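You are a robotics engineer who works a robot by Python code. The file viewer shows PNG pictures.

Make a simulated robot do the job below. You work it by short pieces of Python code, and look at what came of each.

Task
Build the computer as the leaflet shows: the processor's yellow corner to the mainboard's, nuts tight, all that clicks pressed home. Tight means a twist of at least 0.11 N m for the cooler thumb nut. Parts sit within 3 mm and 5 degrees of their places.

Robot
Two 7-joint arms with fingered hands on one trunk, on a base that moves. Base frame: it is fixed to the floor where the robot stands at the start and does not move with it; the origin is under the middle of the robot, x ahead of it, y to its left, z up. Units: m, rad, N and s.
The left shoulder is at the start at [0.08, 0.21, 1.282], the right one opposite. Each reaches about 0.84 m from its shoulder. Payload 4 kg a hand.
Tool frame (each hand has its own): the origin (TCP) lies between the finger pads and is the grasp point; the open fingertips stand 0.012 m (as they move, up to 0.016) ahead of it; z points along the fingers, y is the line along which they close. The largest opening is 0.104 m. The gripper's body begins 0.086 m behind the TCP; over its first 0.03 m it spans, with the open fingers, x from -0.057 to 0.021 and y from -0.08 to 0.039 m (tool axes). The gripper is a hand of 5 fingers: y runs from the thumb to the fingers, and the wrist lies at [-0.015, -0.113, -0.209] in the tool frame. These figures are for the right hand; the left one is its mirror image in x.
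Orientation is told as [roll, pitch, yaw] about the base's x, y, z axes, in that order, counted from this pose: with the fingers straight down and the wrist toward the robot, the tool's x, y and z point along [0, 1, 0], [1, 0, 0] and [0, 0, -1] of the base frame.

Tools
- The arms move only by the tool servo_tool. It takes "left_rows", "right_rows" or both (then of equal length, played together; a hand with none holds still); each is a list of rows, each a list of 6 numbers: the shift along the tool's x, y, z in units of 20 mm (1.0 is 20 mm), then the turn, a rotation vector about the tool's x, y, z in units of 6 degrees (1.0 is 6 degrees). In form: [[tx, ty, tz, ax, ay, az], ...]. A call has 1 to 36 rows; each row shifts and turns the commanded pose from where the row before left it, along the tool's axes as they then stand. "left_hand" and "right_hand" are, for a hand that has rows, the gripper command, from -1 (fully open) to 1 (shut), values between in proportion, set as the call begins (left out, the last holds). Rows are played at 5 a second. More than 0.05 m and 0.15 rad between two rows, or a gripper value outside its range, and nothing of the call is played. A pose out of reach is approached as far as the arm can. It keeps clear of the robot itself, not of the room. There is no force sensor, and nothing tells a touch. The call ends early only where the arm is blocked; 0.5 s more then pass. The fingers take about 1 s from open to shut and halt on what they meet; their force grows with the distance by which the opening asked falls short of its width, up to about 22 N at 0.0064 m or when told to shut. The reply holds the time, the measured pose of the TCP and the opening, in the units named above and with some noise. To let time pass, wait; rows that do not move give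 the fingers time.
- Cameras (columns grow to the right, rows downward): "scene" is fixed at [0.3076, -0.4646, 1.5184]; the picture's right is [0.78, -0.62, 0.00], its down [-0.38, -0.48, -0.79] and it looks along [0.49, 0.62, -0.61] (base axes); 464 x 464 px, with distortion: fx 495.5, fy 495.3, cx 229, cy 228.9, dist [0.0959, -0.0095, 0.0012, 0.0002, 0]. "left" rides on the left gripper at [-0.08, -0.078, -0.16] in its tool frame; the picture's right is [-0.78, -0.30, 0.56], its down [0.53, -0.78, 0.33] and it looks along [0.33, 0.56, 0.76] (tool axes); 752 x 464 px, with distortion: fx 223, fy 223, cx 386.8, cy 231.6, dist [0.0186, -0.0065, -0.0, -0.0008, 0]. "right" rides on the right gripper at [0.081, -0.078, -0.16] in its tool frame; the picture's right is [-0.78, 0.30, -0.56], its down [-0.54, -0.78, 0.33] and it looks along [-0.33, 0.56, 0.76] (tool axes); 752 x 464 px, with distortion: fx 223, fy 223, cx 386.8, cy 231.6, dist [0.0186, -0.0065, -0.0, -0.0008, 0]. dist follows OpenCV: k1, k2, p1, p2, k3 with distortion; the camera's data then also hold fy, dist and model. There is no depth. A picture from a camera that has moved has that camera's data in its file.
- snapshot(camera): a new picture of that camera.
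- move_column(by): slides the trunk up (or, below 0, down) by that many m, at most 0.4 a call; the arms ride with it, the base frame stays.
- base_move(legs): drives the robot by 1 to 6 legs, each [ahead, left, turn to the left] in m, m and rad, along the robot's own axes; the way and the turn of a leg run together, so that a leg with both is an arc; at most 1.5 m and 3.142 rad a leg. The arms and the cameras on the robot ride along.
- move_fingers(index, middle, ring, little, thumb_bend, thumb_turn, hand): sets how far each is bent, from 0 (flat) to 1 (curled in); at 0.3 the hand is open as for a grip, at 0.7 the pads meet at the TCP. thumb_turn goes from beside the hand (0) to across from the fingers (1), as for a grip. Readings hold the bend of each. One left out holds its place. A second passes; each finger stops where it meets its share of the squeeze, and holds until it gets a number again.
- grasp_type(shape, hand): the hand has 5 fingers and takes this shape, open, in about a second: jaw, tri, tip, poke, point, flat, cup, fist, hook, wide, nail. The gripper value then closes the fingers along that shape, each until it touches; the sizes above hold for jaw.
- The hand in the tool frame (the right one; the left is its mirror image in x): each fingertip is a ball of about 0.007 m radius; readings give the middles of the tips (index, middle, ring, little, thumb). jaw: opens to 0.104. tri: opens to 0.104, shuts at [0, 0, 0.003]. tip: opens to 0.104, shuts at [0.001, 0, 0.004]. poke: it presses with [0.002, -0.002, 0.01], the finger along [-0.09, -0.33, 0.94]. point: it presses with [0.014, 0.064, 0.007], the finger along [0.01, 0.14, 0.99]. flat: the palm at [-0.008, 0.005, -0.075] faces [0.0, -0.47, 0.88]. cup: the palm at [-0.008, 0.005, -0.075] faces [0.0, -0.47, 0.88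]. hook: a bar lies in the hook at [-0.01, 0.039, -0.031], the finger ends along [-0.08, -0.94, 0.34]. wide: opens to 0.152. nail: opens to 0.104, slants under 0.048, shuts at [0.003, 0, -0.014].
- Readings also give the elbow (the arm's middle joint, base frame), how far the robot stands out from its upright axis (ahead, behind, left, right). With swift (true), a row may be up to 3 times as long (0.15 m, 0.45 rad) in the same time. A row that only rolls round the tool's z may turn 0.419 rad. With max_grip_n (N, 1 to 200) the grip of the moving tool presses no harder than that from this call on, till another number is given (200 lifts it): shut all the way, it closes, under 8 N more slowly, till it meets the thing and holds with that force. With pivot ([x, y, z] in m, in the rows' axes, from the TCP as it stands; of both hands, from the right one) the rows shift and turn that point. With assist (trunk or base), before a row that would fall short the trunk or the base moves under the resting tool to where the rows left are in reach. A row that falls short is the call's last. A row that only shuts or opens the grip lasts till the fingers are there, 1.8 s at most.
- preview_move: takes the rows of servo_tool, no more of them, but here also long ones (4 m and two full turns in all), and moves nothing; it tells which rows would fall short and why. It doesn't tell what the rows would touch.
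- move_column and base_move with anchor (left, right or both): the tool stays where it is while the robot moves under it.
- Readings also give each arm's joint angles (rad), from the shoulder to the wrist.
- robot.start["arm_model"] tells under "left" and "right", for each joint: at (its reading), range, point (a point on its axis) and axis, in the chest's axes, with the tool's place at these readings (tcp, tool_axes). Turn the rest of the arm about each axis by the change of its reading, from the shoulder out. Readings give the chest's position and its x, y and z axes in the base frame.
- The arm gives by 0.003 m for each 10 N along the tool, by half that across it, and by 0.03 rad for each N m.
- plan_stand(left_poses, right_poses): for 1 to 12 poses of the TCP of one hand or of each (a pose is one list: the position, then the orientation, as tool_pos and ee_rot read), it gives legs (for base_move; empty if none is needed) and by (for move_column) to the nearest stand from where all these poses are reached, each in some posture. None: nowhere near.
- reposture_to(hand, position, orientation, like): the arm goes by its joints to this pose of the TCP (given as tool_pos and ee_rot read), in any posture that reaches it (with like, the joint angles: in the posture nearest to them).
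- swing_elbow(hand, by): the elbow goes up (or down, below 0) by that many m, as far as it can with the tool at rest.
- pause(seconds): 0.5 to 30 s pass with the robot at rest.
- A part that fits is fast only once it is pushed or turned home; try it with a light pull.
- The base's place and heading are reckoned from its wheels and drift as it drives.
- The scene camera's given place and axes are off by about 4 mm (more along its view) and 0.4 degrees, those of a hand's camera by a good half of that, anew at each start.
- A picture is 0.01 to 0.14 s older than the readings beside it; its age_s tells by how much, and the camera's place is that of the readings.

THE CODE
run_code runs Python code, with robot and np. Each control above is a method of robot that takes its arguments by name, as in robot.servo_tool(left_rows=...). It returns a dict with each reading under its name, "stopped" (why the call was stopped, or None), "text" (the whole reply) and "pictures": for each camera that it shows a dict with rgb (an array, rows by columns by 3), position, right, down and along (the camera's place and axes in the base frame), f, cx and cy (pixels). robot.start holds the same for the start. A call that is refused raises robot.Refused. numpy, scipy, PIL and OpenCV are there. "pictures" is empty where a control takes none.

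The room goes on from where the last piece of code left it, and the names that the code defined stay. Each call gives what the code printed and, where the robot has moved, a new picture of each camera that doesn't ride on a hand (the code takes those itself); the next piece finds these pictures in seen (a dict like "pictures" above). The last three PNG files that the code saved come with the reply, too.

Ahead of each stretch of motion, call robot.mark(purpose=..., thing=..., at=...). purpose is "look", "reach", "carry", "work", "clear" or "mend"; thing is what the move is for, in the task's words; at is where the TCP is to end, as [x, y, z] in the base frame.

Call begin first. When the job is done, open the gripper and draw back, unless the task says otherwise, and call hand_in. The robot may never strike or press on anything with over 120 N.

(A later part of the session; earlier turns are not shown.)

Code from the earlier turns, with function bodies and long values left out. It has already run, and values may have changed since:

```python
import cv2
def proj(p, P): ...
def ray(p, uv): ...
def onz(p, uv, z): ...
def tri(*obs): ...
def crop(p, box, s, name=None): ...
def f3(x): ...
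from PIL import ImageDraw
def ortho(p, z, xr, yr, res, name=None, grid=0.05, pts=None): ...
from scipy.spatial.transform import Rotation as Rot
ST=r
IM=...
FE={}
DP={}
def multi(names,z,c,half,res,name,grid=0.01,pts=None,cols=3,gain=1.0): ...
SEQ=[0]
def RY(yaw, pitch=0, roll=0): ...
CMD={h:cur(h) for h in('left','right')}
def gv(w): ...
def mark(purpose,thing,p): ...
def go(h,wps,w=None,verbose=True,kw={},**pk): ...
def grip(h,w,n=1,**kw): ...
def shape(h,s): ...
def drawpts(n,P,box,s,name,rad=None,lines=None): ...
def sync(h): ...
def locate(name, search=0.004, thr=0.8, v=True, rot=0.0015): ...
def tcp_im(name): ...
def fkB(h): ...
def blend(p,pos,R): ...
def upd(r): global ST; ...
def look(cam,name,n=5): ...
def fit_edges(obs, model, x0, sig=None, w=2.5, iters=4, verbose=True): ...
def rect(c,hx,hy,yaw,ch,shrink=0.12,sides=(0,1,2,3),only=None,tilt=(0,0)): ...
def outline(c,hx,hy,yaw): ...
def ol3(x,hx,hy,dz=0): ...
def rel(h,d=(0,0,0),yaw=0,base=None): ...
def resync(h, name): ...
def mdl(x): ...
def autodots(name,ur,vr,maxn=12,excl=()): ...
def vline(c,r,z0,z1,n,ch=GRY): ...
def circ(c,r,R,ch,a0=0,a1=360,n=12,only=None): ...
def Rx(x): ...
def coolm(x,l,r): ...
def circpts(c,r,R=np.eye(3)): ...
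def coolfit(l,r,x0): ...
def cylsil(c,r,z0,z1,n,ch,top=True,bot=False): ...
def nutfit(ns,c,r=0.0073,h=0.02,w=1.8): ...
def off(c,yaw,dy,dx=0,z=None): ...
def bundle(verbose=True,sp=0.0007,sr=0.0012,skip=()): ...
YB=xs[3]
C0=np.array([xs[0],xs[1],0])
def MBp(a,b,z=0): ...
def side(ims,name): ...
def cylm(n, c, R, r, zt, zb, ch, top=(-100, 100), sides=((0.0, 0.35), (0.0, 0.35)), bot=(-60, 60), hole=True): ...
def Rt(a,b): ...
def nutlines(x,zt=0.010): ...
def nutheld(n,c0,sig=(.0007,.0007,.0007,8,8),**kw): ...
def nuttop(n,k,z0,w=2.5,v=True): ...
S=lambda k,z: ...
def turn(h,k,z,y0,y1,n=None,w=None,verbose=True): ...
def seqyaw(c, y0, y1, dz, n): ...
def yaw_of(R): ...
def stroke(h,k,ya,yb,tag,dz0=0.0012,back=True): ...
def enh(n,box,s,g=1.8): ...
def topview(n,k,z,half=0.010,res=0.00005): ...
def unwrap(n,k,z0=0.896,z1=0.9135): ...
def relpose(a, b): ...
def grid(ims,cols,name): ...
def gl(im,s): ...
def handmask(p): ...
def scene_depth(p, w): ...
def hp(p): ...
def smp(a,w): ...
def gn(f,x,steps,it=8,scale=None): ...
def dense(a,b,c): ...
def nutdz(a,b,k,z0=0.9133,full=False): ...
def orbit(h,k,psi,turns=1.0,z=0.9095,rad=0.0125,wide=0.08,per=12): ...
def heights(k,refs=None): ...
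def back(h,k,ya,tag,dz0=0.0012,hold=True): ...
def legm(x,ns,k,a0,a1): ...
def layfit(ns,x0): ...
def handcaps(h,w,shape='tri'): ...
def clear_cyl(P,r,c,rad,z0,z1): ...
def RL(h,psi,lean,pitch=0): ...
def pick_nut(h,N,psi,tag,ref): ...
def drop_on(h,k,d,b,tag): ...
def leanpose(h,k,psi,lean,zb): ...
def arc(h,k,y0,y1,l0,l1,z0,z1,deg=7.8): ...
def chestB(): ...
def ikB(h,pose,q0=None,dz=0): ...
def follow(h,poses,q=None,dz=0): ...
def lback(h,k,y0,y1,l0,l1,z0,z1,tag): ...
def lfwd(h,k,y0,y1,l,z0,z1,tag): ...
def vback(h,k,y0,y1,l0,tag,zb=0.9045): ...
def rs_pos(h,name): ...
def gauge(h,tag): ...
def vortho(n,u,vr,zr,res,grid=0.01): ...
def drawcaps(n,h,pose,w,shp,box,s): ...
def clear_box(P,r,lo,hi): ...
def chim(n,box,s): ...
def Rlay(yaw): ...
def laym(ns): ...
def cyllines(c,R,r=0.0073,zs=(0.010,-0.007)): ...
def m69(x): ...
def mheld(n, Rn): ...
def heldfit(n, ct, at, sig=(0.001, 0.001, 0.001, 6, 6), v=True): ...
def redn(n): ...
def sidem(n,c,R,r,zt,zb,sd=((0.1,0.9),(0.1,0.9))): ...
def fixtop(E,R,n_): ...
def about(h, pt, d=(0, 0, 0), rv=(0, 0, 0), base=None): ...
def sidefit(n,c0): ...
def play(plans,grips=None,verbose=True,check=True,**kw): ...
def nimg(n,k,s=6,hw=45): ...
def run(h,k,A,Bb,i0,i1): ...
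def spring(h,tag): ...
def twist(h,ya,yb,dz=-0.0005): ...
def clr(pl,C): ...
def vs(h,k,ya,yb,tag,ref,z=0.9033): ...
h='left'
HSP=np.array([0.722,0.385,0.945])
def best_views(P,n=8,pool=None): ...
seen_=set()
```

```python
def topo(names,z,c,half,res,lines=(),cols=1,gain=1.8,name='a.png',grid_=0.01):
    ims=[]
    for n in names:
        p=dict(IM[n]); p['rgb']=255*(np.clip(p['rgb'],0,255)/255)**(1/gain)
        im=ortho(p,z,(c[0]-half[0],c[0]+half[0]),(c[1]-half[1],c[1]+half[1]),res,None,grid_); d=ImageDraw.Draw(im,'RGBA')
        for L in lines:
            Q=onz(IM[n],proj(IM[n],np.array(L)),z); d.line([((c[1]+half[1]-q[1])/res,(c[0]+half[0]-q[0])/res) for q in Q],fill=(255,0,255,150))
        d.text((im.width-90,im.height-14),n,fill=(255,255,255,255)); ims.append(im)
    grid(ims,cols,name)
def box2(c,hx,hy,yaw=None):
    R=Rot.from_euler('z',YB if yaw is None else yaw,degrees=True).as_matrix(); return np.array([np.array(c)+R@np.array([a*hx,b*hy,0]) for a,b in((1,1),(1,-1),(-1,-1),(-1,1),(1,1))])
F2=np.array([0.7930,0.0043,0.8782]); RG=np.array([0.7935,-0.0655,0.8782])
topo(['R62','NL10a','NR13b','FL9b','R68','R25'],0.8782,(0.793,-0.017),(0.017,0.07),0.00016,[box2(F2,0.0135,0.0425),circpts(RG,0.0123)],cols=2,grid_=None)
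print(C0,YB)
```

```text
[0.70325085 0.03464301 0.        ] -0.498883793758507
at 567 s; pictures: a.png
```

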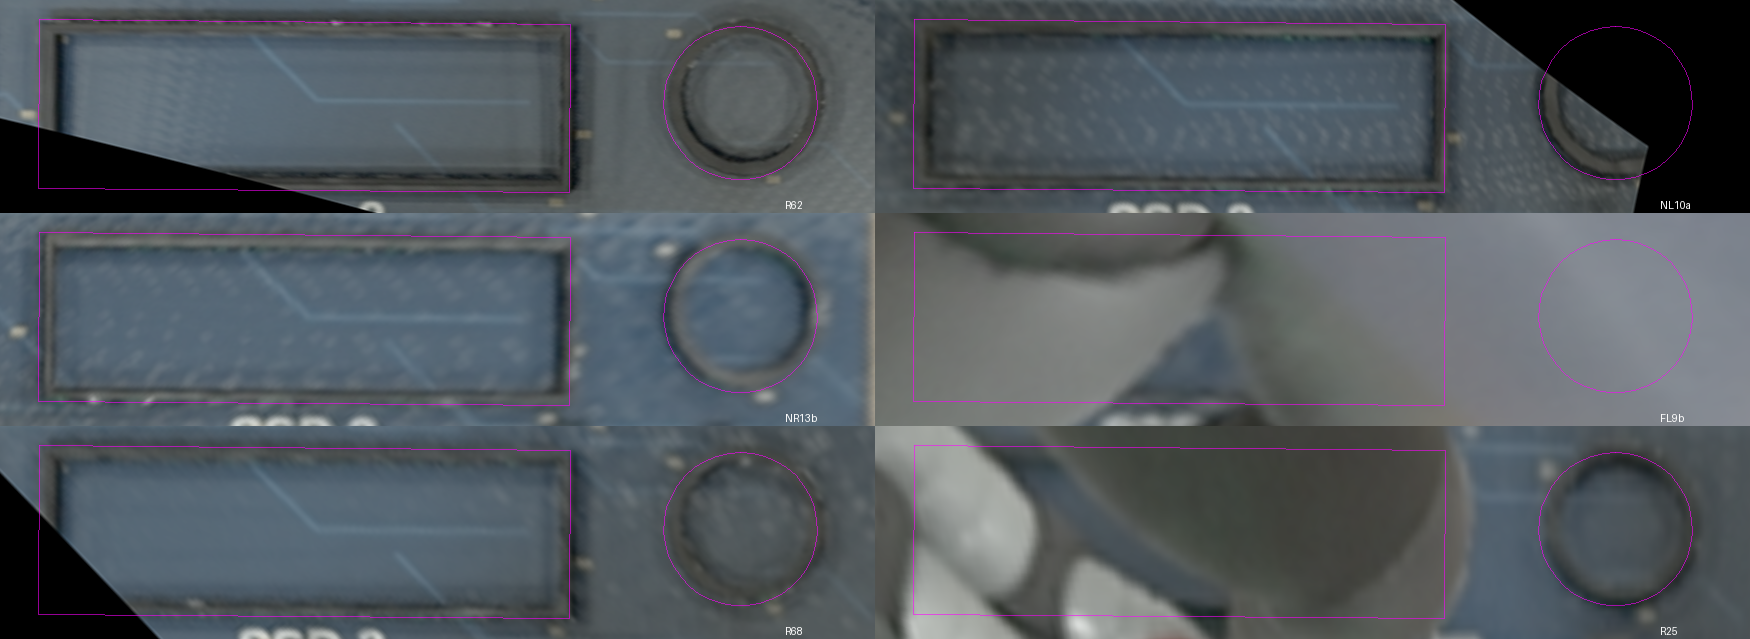

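```python
h='right'
F2=np.array([0.7930,0.0041,0.8782]); RG=np.array([0.7936,-0.0660,0.8782])
xs=fit_edges(['R81'],lambda x:rect((x[0],x[1],0.8622),x[3],x[4],x[2],(-1,0,0),sides=(2,3))+rect((x[0],x[1],0.8622),x[3],x[4],x[2],(0,0,-1),sides=(0,1)),[0.7229,-0.2917,0,0.04,0.011],(.002,.002,3,.001,.001),w=2)
resync(h,'R81')
SA=np.array([xs[0],xs[1],0.861]); psi=90+xs[2]
mark('reach','SSD',SA+[0,0,0.005])
go(h,[(np.r_[SA[:2],0.895],RY(psi))],w=0.032,step=0.012)
print(ST['right_fingertips'],ST['right_bend'],ST['right_joint angles'])
look(h,'R82',10); print(locate('R82')); look('scene','S82',10)
c=proj(IM['R82'],SA+[0,0,0.02])[0].astype(int); a=enh('R82',(c[0]-90,c[1]-100,c[0]+90,c[1]+60),5,1.4)
c=proj(IM['S82'],SA+[0,0,0.03])[0].astype(int); side([a,enh('S82',(c[0]-50,c[1]-60,c[0]+50,c[1]+40),8,1.3)],'a.png')
```

```text
fit [ 0.7234 -0.2915  0.1221  0.0397  0.011 ] sd [1.00e-04 1.00e-04 1.49e-01 1.00e-04 1.00e-04] n 70 rms 0.1187
resync [ 1.4  0.4 -1.2] [ 0.19 -0.15  0.09]
right pos [ 0.7237 -0.2922  0.8943] rpy [-1.000e-02  2.000e-01  8.991e+01] w 0.0321 cmd-meas [-0.3  0.7  0.7] [0.2  0.01 0.21] t 569.6
[[0.0021, 0.0242, -0.0135], [-0.0097, -0.0044, -0.0471], [-0.0252, -0.007, -0.0543], [-0.0362, -0.0076, -0.0609], [0.0013, -0.0241, -0.0146]] [0.69, 0.93, 0.95, 0.96, 0.5, 1.0] [-0.023, 1.15, 1.527, 0.956, -0.826, -1.895, -2.512]
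R82  slot1(0.87 -0.1 -0.2) slot2(0.83 -1.7 -1.0) ssd1(0.86 0.4 2.5) caps(0.90 0.3 -1.1) ssdFb(0.82 -0.8 -0.7) lf00(0.96 -0.7 0.2) lf01(0.96 -0.8 0.1) lf02(0.94 -0.6 0.4) lf10(0.96 -0.8 -0.1) lf11(0.97 -0.8 -0.0) lf12(0.94 -0.8 0.1) lf20(0.96 -0.8 -0.1) lf21(0.98 -0.7 0.1) lf22(0.95 -0.7 0.1) d1(0.83 2.9 -0.3) d10(0.95 2.0 -2.0) d11(0.92 -0.5 -1.5) d13(0.93 -3.5 1.5) d14(0.87 1.2 1.9) compL2a(0.89 -2.0 1.0) a46(0.86 1.0 -0.6) a47(0.83 -1.5 -1.8) a48(0.92 -0.4 -0.1) a49(0.92 -2.5 0.3)
R82 18 dp [-0.5 -0.4  0.6 -0.2 -0.4 -0.7] rms 0.2558
(array([ 0.72332225, -0.29268194,  0.89487826]), array([[-9.99997426e-01,  2.21590113e-03,  4.87753001e-04],
       [ 2.21405016e-03,  9.99990468e-01, -3.76328217e-03],
       [-4.96087413e-04, -3.76219258e-03, -9.99992800e-01]]))
at 570 s; pictures: scene, a.png
```

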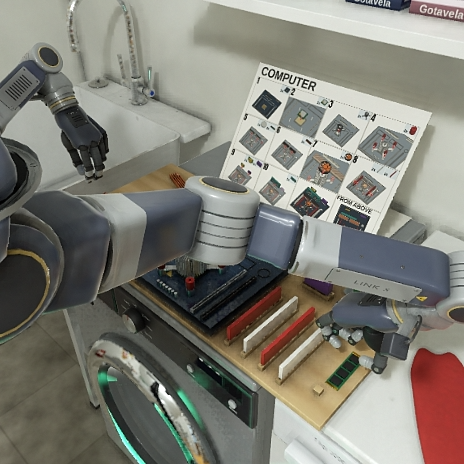

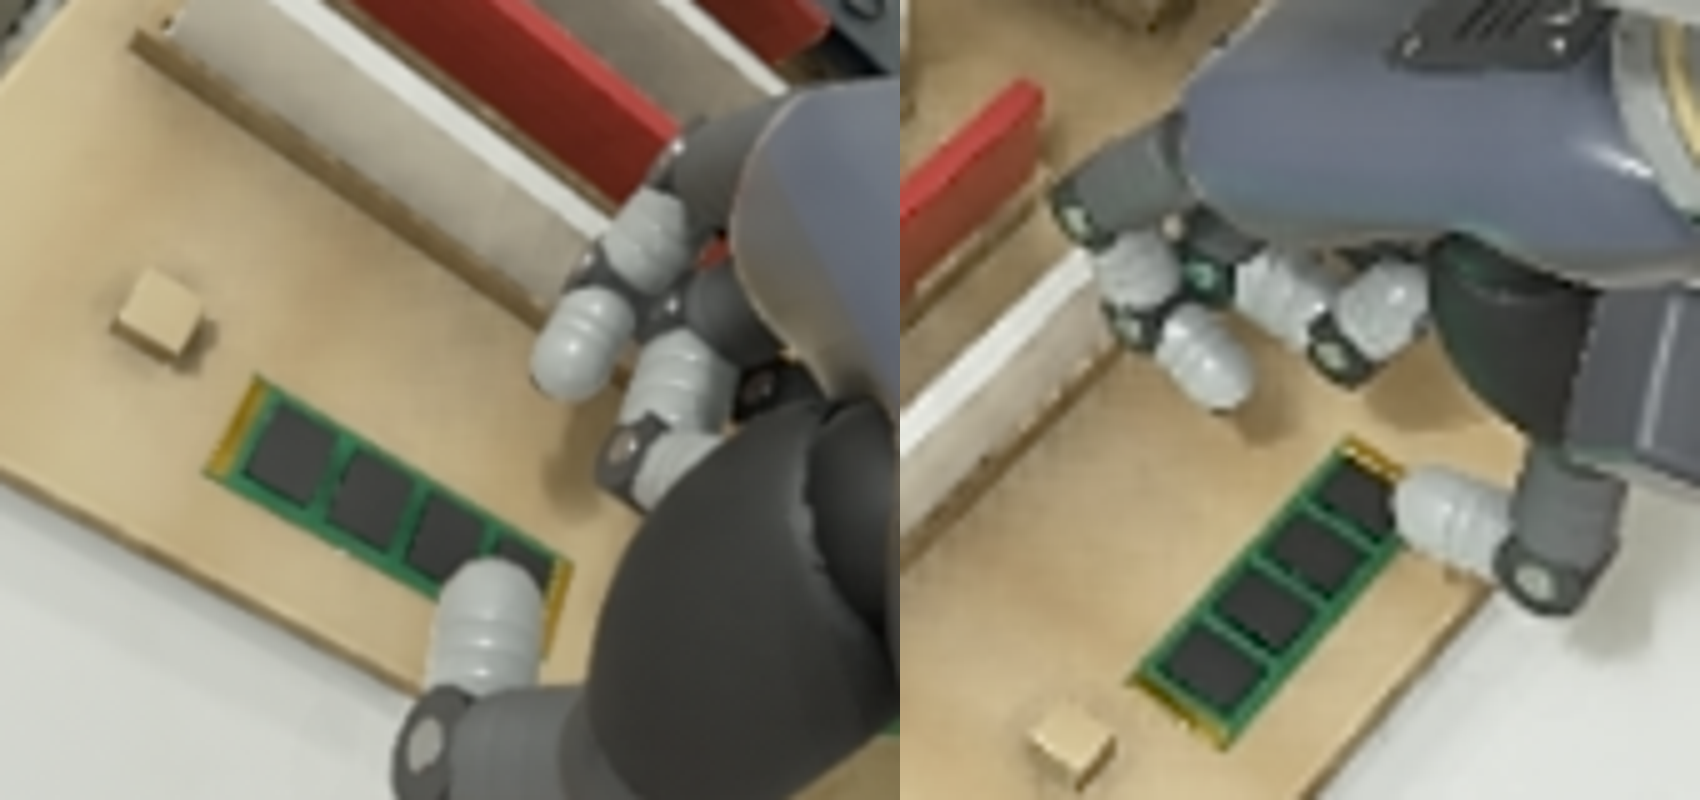

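```python
cR=proj(IM['R82'],SA+[0,0,0.02])[0].astype(int)-[90,100]; cS=proj(IM['S82'],SA+[0,0,0.03])[0].astype(int)-[50,60]
p,R=tcp_im('R82')
for nm,a,b in (('iPIP',(678,145),(175,215)),('iDIP',(590,270),(230,325)),('tIP',(425,745),(630,578)),('mDIP',(622,443),(428,355)),('mPIP',(672,305),(300,275))):
    X=tri((IM['R82'],cR+(np.array(a)+.5)/5-.5),(IM['S82'],cS+(np.array(b)+.5)/8-.5)); X=X[0] if isinstance(X,tuple) else X
    print(nm,np.round(R.T@(X-p)*1e3,1))
xs2=fit_edges(['R82'],lambda x:rect((x[0]-0.012,x[1],0.8622),0.028,0.011,x[2],(-1,0,0),sides=(2,3))+rect((x[0],x[1],0.8622),0.0397,0.011,x[2],(0,0,-1),sides=(1,)),xs[:3],(.002,.002,3),w=2)
multi(['R82','R81'],0.895,(0.72,-0.22),(0.09,0.03),0.0002,'a.png',gain=1.2)
```

```text
iPIP [  9.3  52.9 -40.5]
iDIP [  4.2  40.9 -14.7]
tIP [  5.9 -45.2 -17. ]
mDIP [ -2.9   3.9 -29.9]
mPIP [ -4.3  32.4 -29.5]
fit [ 0.7236 -0.2914  0.1911] sd [1.000e-04 0.000e+00 1.842e-01] n 58 rms 0.1266
at 570 s; pictures: a.png
```

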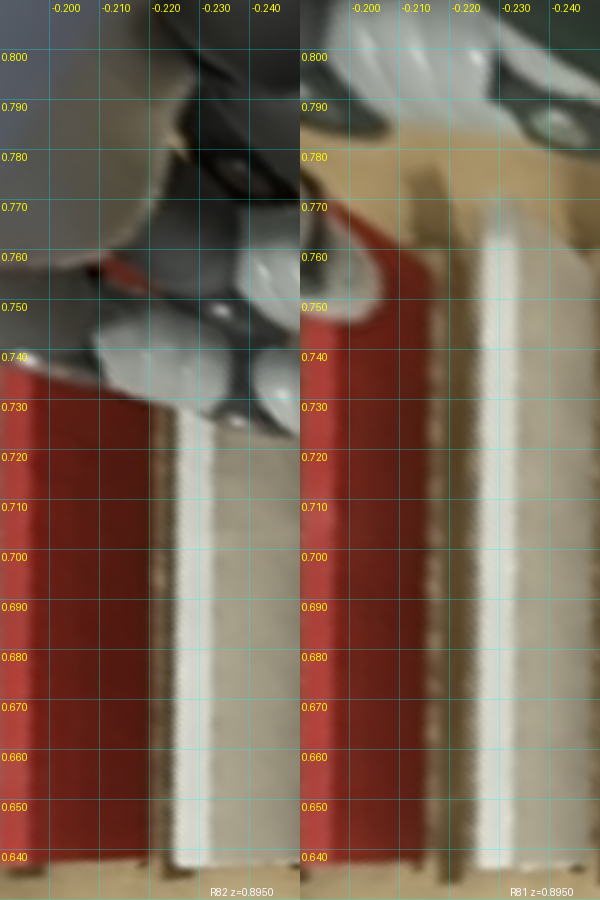

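```python
def ramtop(x,u0=0.645,u1=0.72):  # v centre, z top, half thickness, yaw
    return x
ims=[]
for n in ('R68','R81','R82','S81'):
    p=IM[n]; us=np.array([0.70,0.71]) if n!='R68' else np.array([0.73,0.745])
    vs_=np.arange(-0.215,-0.25,-0.0001); P=np.array([[u,v,0.895] for u in np.linspace(*us,8) for v in vs_]); w=proj(p,P).astype(np.float32)
    g=cv2.remap(p['rgb'].astype(np.float32),w[None,:,0],w[None,:,1],cv2.INTER_CUBIC)[0].reshape(8,-1,3).mean(0)[:,2]
    dg=g[5:]-g[:-5]; i1,i2=dg.argmax(),dg.argmin(); r=(p['position'][1]+0.23)/(p['position'][2]-0.895)
    print(n,'edges %.4f %.4f'%(vs_[i1]-0.00025,vs_[i2]-0.00025),'cam ratio %.3f'%r)
p,R=tcp_im('R82')
NP={'tip':(0.0021,0.0242,-0.0135),'dip':(0.0,0.0409,-0.0147),'pip':(0.003,0.0529,-0.0405),'tt':(0.0013,-0.0241,-0.0146),'tip2':(0,-0.0452,-0.017)}
X=np.array([p+R@np.array(v) for v in NP.values()])
c=proj(IM['S82'],X[:3].mean(0))[0].astype(int)
a=drawpts('S82',X,(c[0]-25,c[1]-22,c[0]+25,c[1]+22),18,None,rad=0.0075)
c=proj(IM['R82'],X[:3].mean(0))[0].astype(int)
side([a,drawpts('R82',X,(c[0]-35,c[1]-35,c[0]+35,c[1]+45),10,None,rad=0.0075)],'a.png')
```

```text
R68 edges -0.2282 -0.2351 cam ratio 0.390
R81 edges -0.2256 -0.2331 cam ratio -0.676
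R82 edges -0.2252 -0.2324 cam ratio -0.888
S81 edges -0.2265 -0.2333 cam ratio -0.432
at 570 s; pictures: a.png
```

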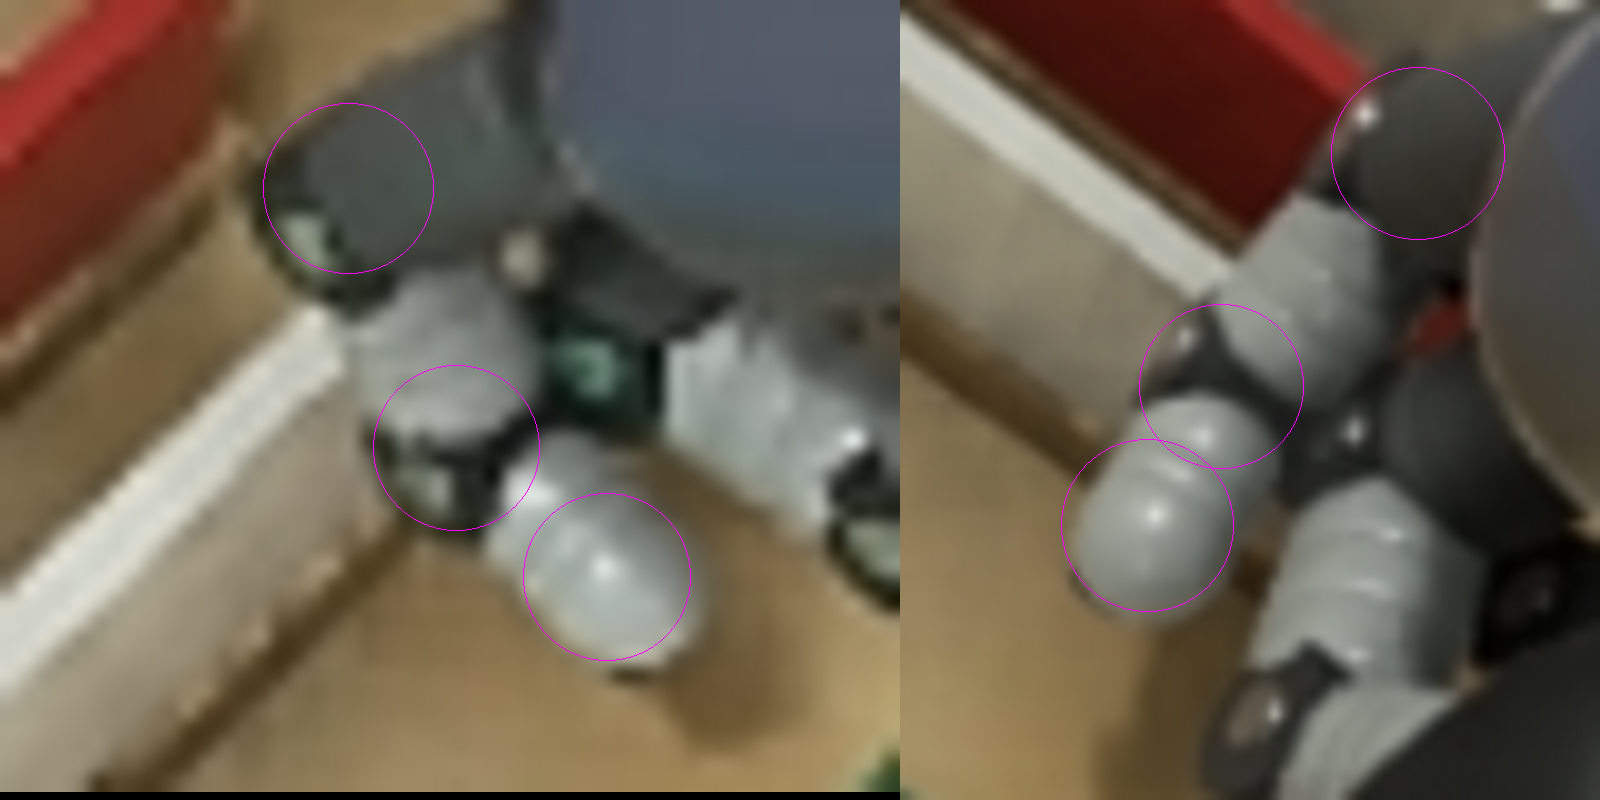

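```python
SA=np.array([0.7235,-0.2914,0.861]); psi=90.15
rs_pos(h,'R82')
go(h,[(np.array([SA[0]+0.0022,SA[1]-0.002,0.872]),RY(psi))],w=0.021,n=5)
print(ST['right_fingertips'],ST['right_bend'])
look(h,'R83',15); print(locate('R83',v=False)[0]); look('scene','S83',15)
p,R=tcp_im('R83'); T=np.array(ST['right_fingertips'])
X=np.array([p+R@np.array(v) for v in (T[0],T[4],(0.003,0.047,-0.0405))])
c=proj(IM['S83'],X.mean(0))[0].astype(int); bS=(c[0]-35,c[1]-28,c[0]+35,c[1]+26)
a=drawpts('S83',X,bS,14,None,rad=0.0075)
c=proj(IM['R83'],X.mean(0))[0].astype(int); bR=(c[0]-45,c[1]-55,c[0]+40,c[1]+55)
side([a,drawpts('R83',X,bR,9,None,rad=0.0075)],'a.png'); print(bS,bR)
```

```text
resync [-0.  -1.2 -0.1]
right pos [ 0.7251 -0.2939  0.8727] rpy [-1.000e-02  2.100e-01  8.984e+01] w 0.0201 cmd-meas [ 0.6  0.5 -0.7] [0.21 0.01 0.31] t 571.0
[[0.0019, 0.0167, -0.0132], [-0.0097, -0.0044, -0.0471], [-0.0252, -0.007, -0.0543], [-0.0357, -0.0082, -0.0617], [0.0017, -0.0183, -0.0153]] [0.72, 0.93, 0.95, 0.96, 0.5, 1.0]
[ 0.72563844 -0.29407472  0.87258496]
(np.int64(305), np.int64(323), np.int64(375), np.int64(377)) (np.int64(357), np.int64(192), np.int64(442), np.int64(302))
at 571 s; pictures: scene, a.png
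```

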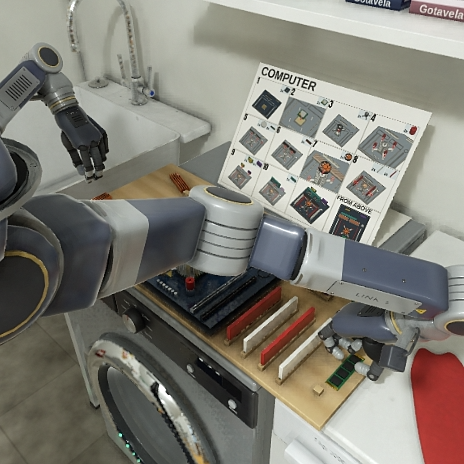

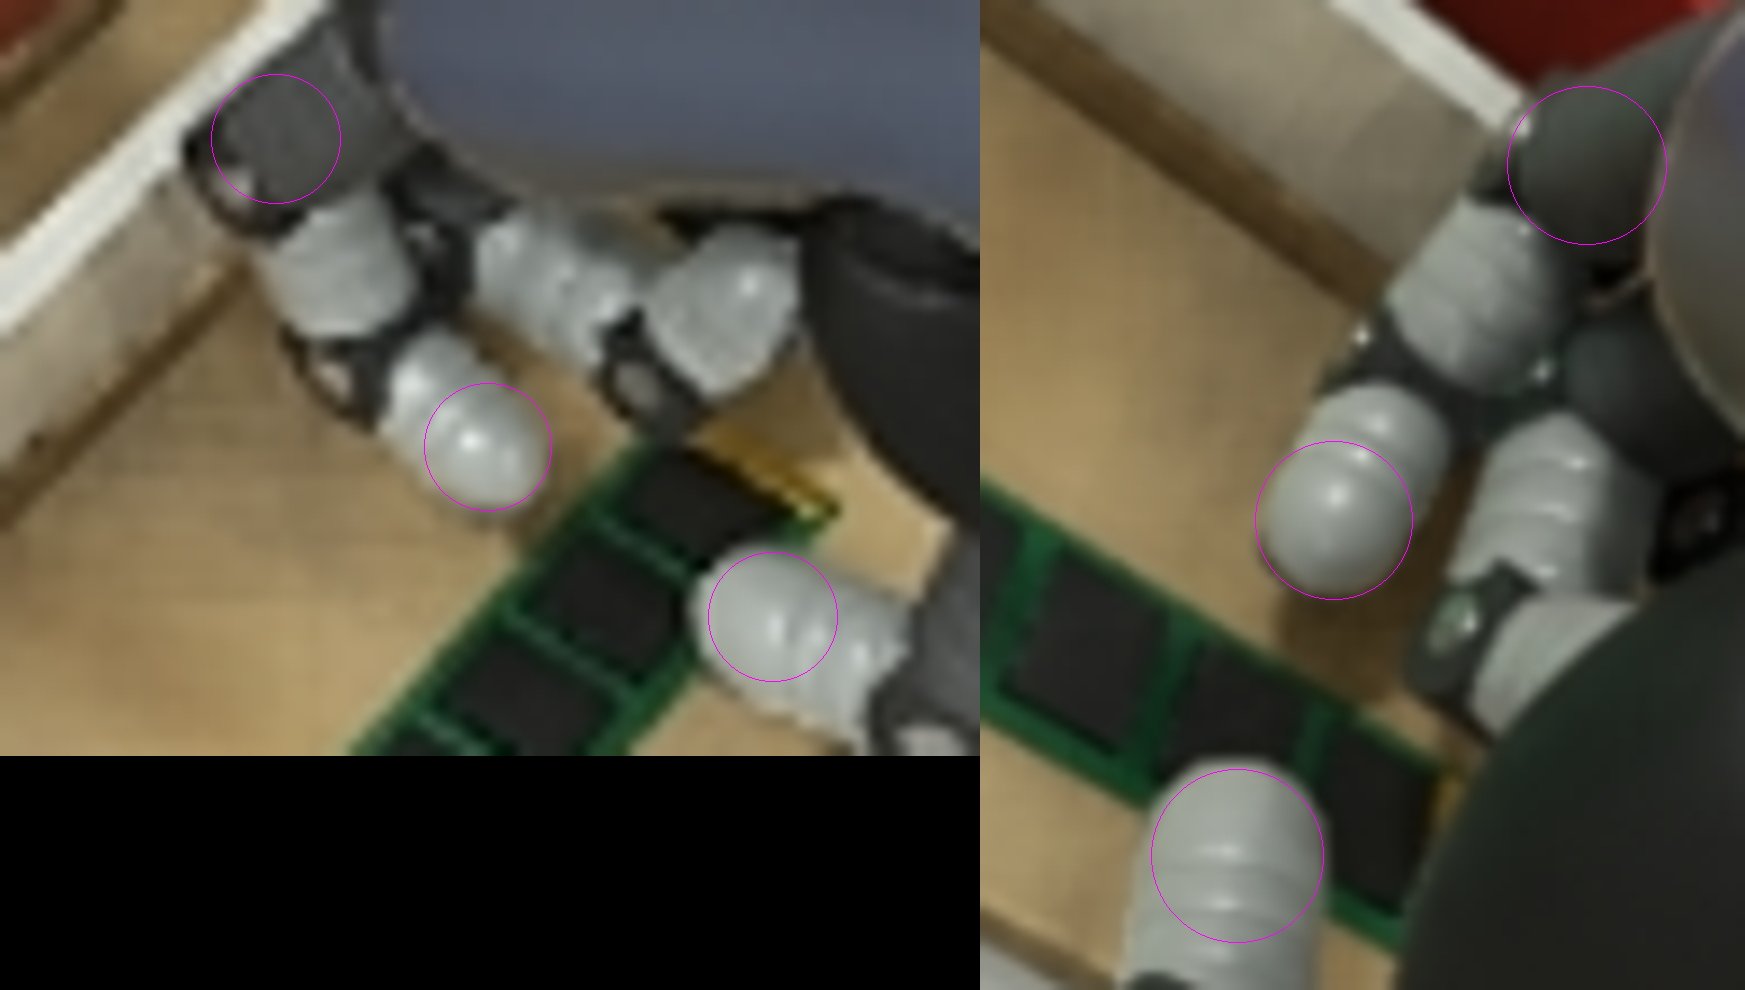

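```python
def pin(nm,n,w,xt):
    p,R=tcp_im(nm); o=R.T@(IM[n]['position']-p); d=ray(IM[n],np.array([w],float)); d=d[1] if isinstance(d,tuple) else d; d=R.T@np.ravel(d)[:3]
    return np.round((o+d*(xt-o[0])/d[0])*1e3,1)
for xt in (0.0095,0.011):
    print('82',pin('R82','R82',cR+(np.array((678,145))+.5)/5-.5,xt),pin('R82','S82',cS+(np.array((175,215))+.5)/8-.5,xt))
    print('83',pin('R83','R83',np.array(bR[:2])+(np.array((542,125))+.5)/9-.5,xt),pin('R83','S83',np.array(bS[:2])+(np.array((232,182))+.5)/14-.5,xt))
# outermost silhouette point of the knuckle in the scene view, at several depths
p,R=tcp_im('R83')
for xt in (0.0,0.003,0.006): print(pin('R83','S83',np.array(bS[:2])+(np.array((182,135))+.5)/14-.5,xt),pin('R83','S83',np.array(bS[:2])+(np.array((225,85))+.5)/14-.5,xt))
multi(['R83','R81','S81'],0.861,(0.70,-0.305),(0.025,0.022),0.0001,'a.png',grid=0.005,gain=1.2)
```

```text
82 [  9.5  52.3 -41.2] [  9.5  52.8 -40.4]
83 [  9.5  48.4 -38.2] [  9.5  48.  -38.1]
82 [ 11.   49.5 -43.7] [ 11.   52.  -42.2]
83 [ 11.   45.7 -40.8] [ 11.   47.2 -40. ]
[  0.   60.2 -28.3] [  0.   55.7 -40.1]
[  3.   58.5 -32.1] [  3.   54.1 -43.8]
[  6.   56.9 -35.9] [  6.   52.5 -47.5]
at 571 s; pictures: a.png
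```

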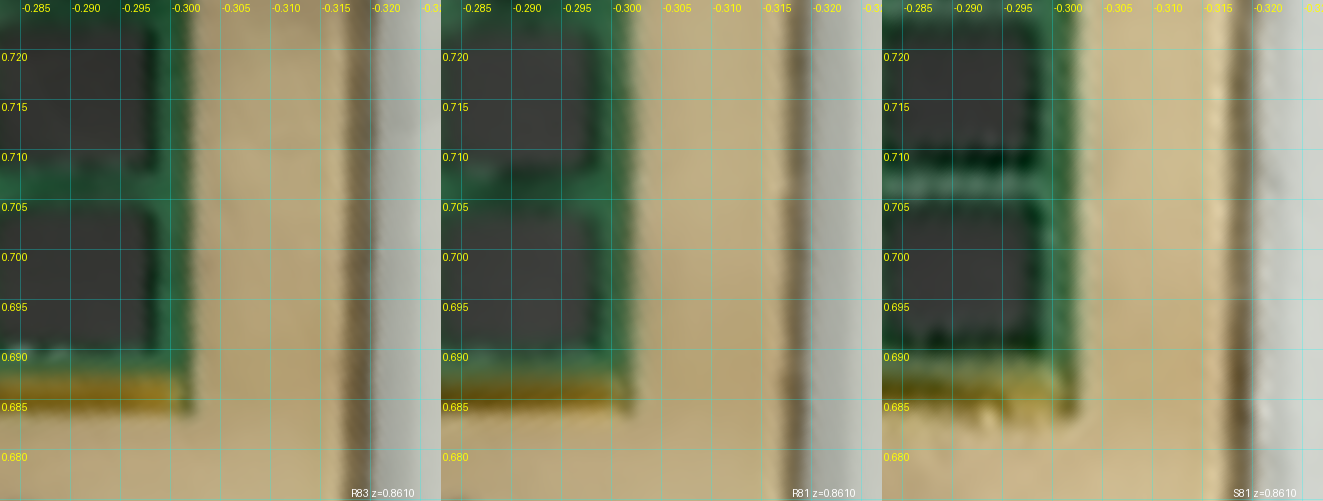

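```python
rs_pos(h,'R83')
tg=np.array([SA[0]+0.0018,-0.2961,0.8542])
play({h:[(np.r_[tg[:2],0.871],RY(psi))]*1+[(np.r_[tg[:2],z],RY(psi)) for z in (0.868,0.864,0.860,0.8565,0.8542)]},{h:gv(0.027)})
print(ST['right_fingertips'],ST['right_bend'])
look(h,'R84',15); print(locate('R84',v=False)[0]); look('scene','S84',15)
c=proj(IM['S84'],SA+[0,0.01,0.01])[0].astype(int); bS=(c[0]-38,c[1]-30,c[0]+32,c[1]+30)
side([enh('S84',bS,14,1.3),enh('R84',bR,9,1.3)],'a.png')
```

```text
resync [-0.1 -0.7  0.6]
right pos [ 0.7251 -0.2949  0.8549] rpy [-6.000e-02  1.700e-01  8.982e+01] w 0.0264 cmd-meas [ 0.2 -1.2 -0.7] [0.17 0.06 0.33] t 572.5
[[0.0039, 0.0202, -0.014], [-0.0097, -0.0044, -0.0471], [-0.0252, -0.007, -0.0543], [-0.0357, -0.0082, -0.0617], [0.0017, -0.0208, -0.015]] [0.71, 0.93, 0.95, 0.96, 0.5, 1.0]
[ 0.72466978 -0.29627637  0.85533499]
at 573 s; pictures: scene, a.png
```

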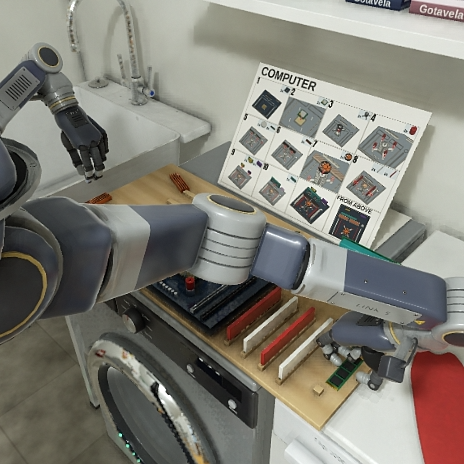

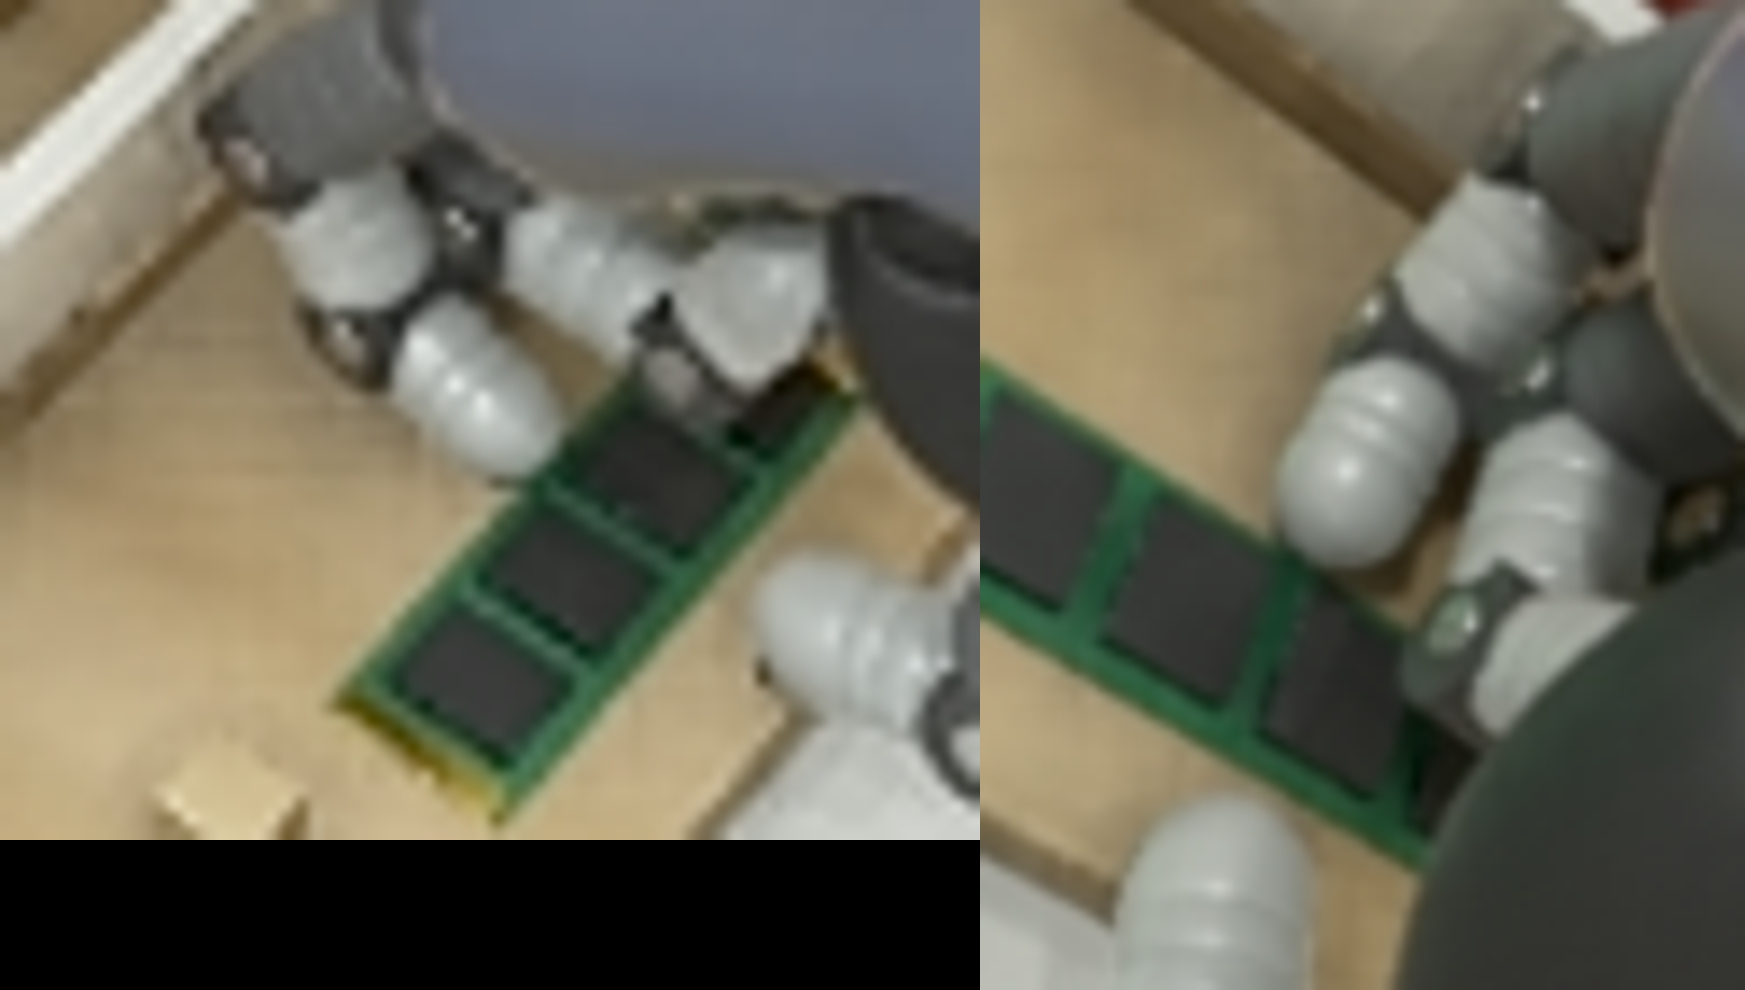

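```python
grip(h,0.0,max_grip_n=5)
print(ST['right_fingertips'],ST['right_bend'])
look(h,'R85',10); print(locate('R85',v=False)[0]); look('scene','S85',10)
side([enh('S85',bS,14,1.3),enh('R85',bR,9,1.3)],'a.png')
```

```text
right pos [ 0.7251 -0.2949  0.8551] rpy [-6.00e-02  1.80e-01  8.98e+01] w 0.017 cmd-meas [ 0.2 -1.2 -0.9] [0.18 0.06 0.35] t 574.0
[[0.0032, 0.0147, -0.0137], [-0.0092, -0.0045, -0.0549], [-0.026, -0.007, -0.0622], [-0.0363, -0.008, -0.0686], [0.0028, -0.017, -0.0152]] [0.73, 0.98, 1.0, 1.0, 0.5, 1.0]
[ 0.72576059 -0.29535345  0.85473181]
at 574 s; pictures: scene, a.png
```

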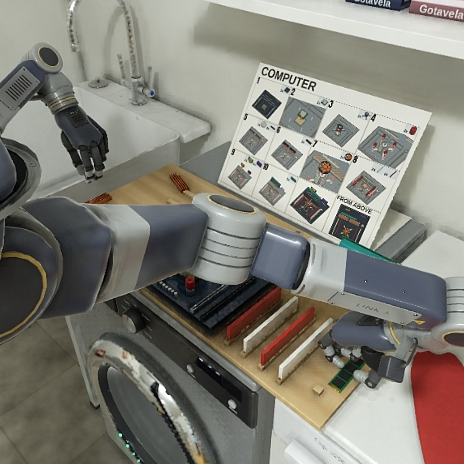

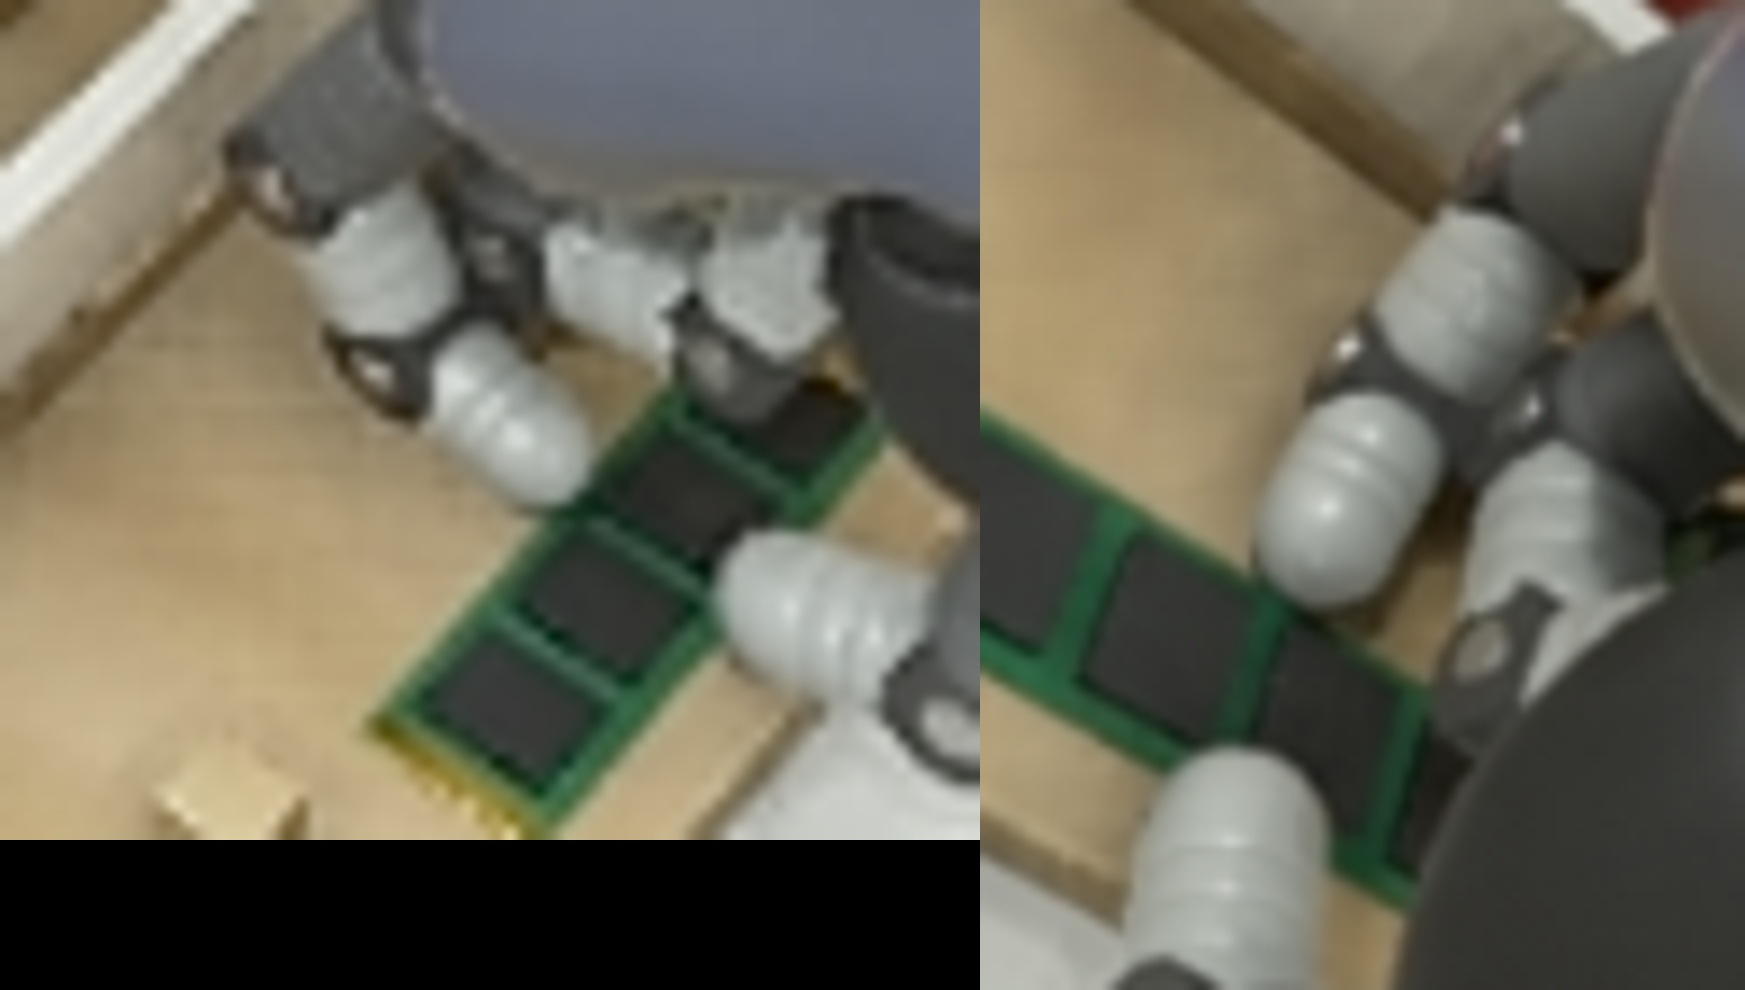

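```python
for kk in ('ssdRa','ssdR'): FE[kk]['gone']=SEQ[0]
mark('carry','SSD',F2+[0,0,-0.006])
play({h:[rel(h,(0,-0.0003*i,z)) for i,z in enumerate((0.003,0.009,0.017,0.025,0.033,0.041,0.047))]})
print(ST['right_fingertips'],ST['right_gripper_width'])
look(h,'R86',10); p,R=locate('R86',v=False); look('scene','S86',10)
bR2=(320,195,470,325)
side([enh('R85',bR2,6,1.3),enh('R86',bR2,6,1.3)],'a.png')
```

```text
right pos [ 0.7263 -0.2978  0.9006] rpy [-0.09  0.25 89.87] w 0.0 cmd-meas [-1.  -0.1  0.6] [0.25 0.09 0.28] t 575.9
[[0.0043, 0.004, -0.0136], [-0.0089, -0.004, -0.0498], [-0.0251, -0.007, -0.0574], [-0.0358, -0.008, -0.0626], [0.0021, -0.0077, -0.0145]] 0.0
at 576 s; pictures: scene, a.png
```

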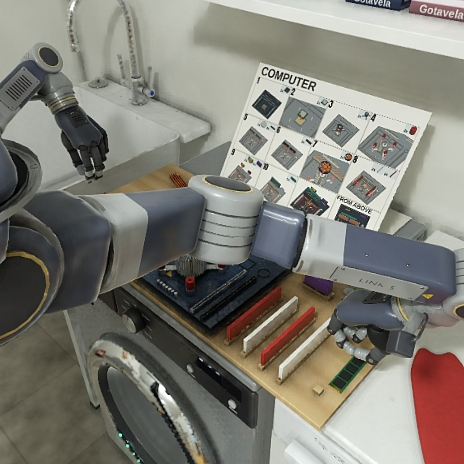

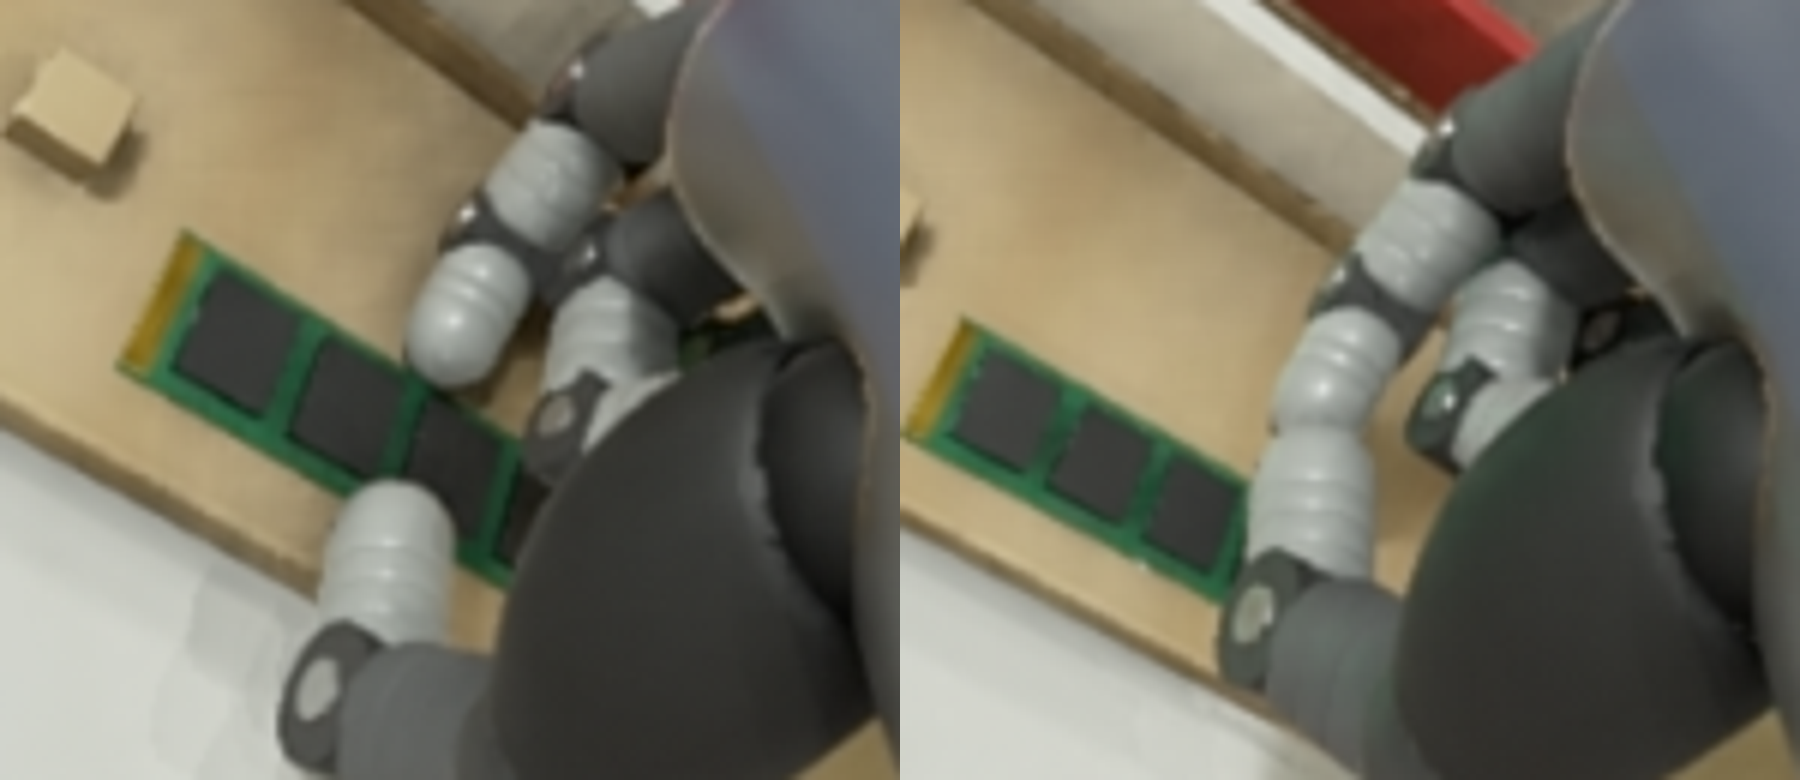

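```python
def ssdfit(ns,x0,z=0.8622,end=1,sh=-0.014,hl=0.024,v=True):
    def m(x):
        a=np.radians(x[2]); e=np.array([np.cos(a),np.sin(a),0]); c=np.array([x[0],x[1],z])
        return rect(c+e*sh,hl,0.011,x[2],(-1,0,0),sides=(2,3))+rect(c,0.0397,0.011,x[2],(0,0,-1),sides=(end,))
    return fit_edges(ns,m,x0,(.002,.002,3),w=2.5,iters=5,verbose=v)
xs=ssdfit(['R86'],[0.7235,-0.2965,0])
multi(['R86','S86'],0.8622,(0.723,-0.297),(0.05,0.025),0.00013,'a.png',gain=1.3,pts=[xs[:2]])
print(f3(tcp_im('R86')[0]),f3(CMD[h][0]))
```

```text
fit [ 0.723  -0.2975  0.6403] sd [1.000e-04 1.000e-04 2.342e-01] n 51 rms 0.1197
[ 0.7259 -0.298   0.9003] [ 0.7253 -0.2979  0.9012]
at 576 s; pictures: a.png
```

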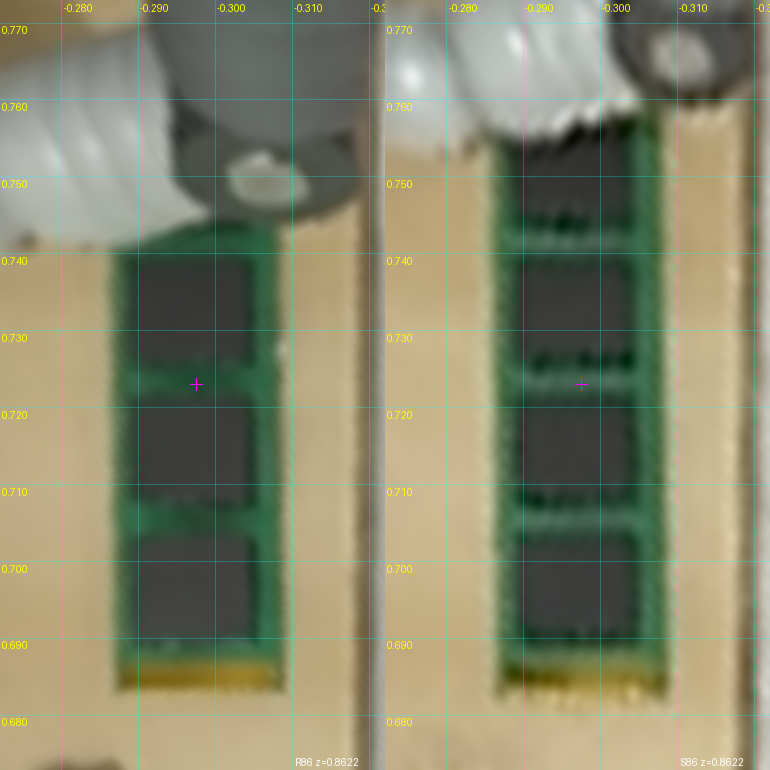

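```python
mark('mend','SSD',(0.725,-0.2965,0.8515))
psi=90.5; tg=np.array([0.7255,-0.2962])
play({h:[(np.r_[tg,z],RY(psi)) for z in (0.896,0.887,0.878,0.870,0.863,0.858,0.854,0.8512)]},{h:gv(0.0255)})
print(ST['right_fingertips'],ST['right_bend'])
look(h,'R87',10); print(locate('R87',v=False)[0]); look('scene','S87',15)
side([enh('S87',bS,14,1.3),enh('R87',bR,9,1.3)],'a.png')
```

```text
right pos [ 0.7267 -0.2949  0.8537] rpy [-0.28 -0.18 90.38] w 0.0263 cmd-meas [-1.2 -1.3 -2.5] [-0.18  0.28  0.12] t 577.8
[[0.002, 0.0199, -0.0142], [-0.0088, -0.0046, -0.0483], [-0.0255, -0.0067, -0.0565], [-0.0357, -0.0076, -0.0611], [0.0028, -0.0199, -0.0153]] [0.71, 0.93, 0.95, 0.96, 0.5, 1.0]
[ 0.72607307 -0.29499787  0.85364475]
at 578 s; pictures: scene, a.png
```

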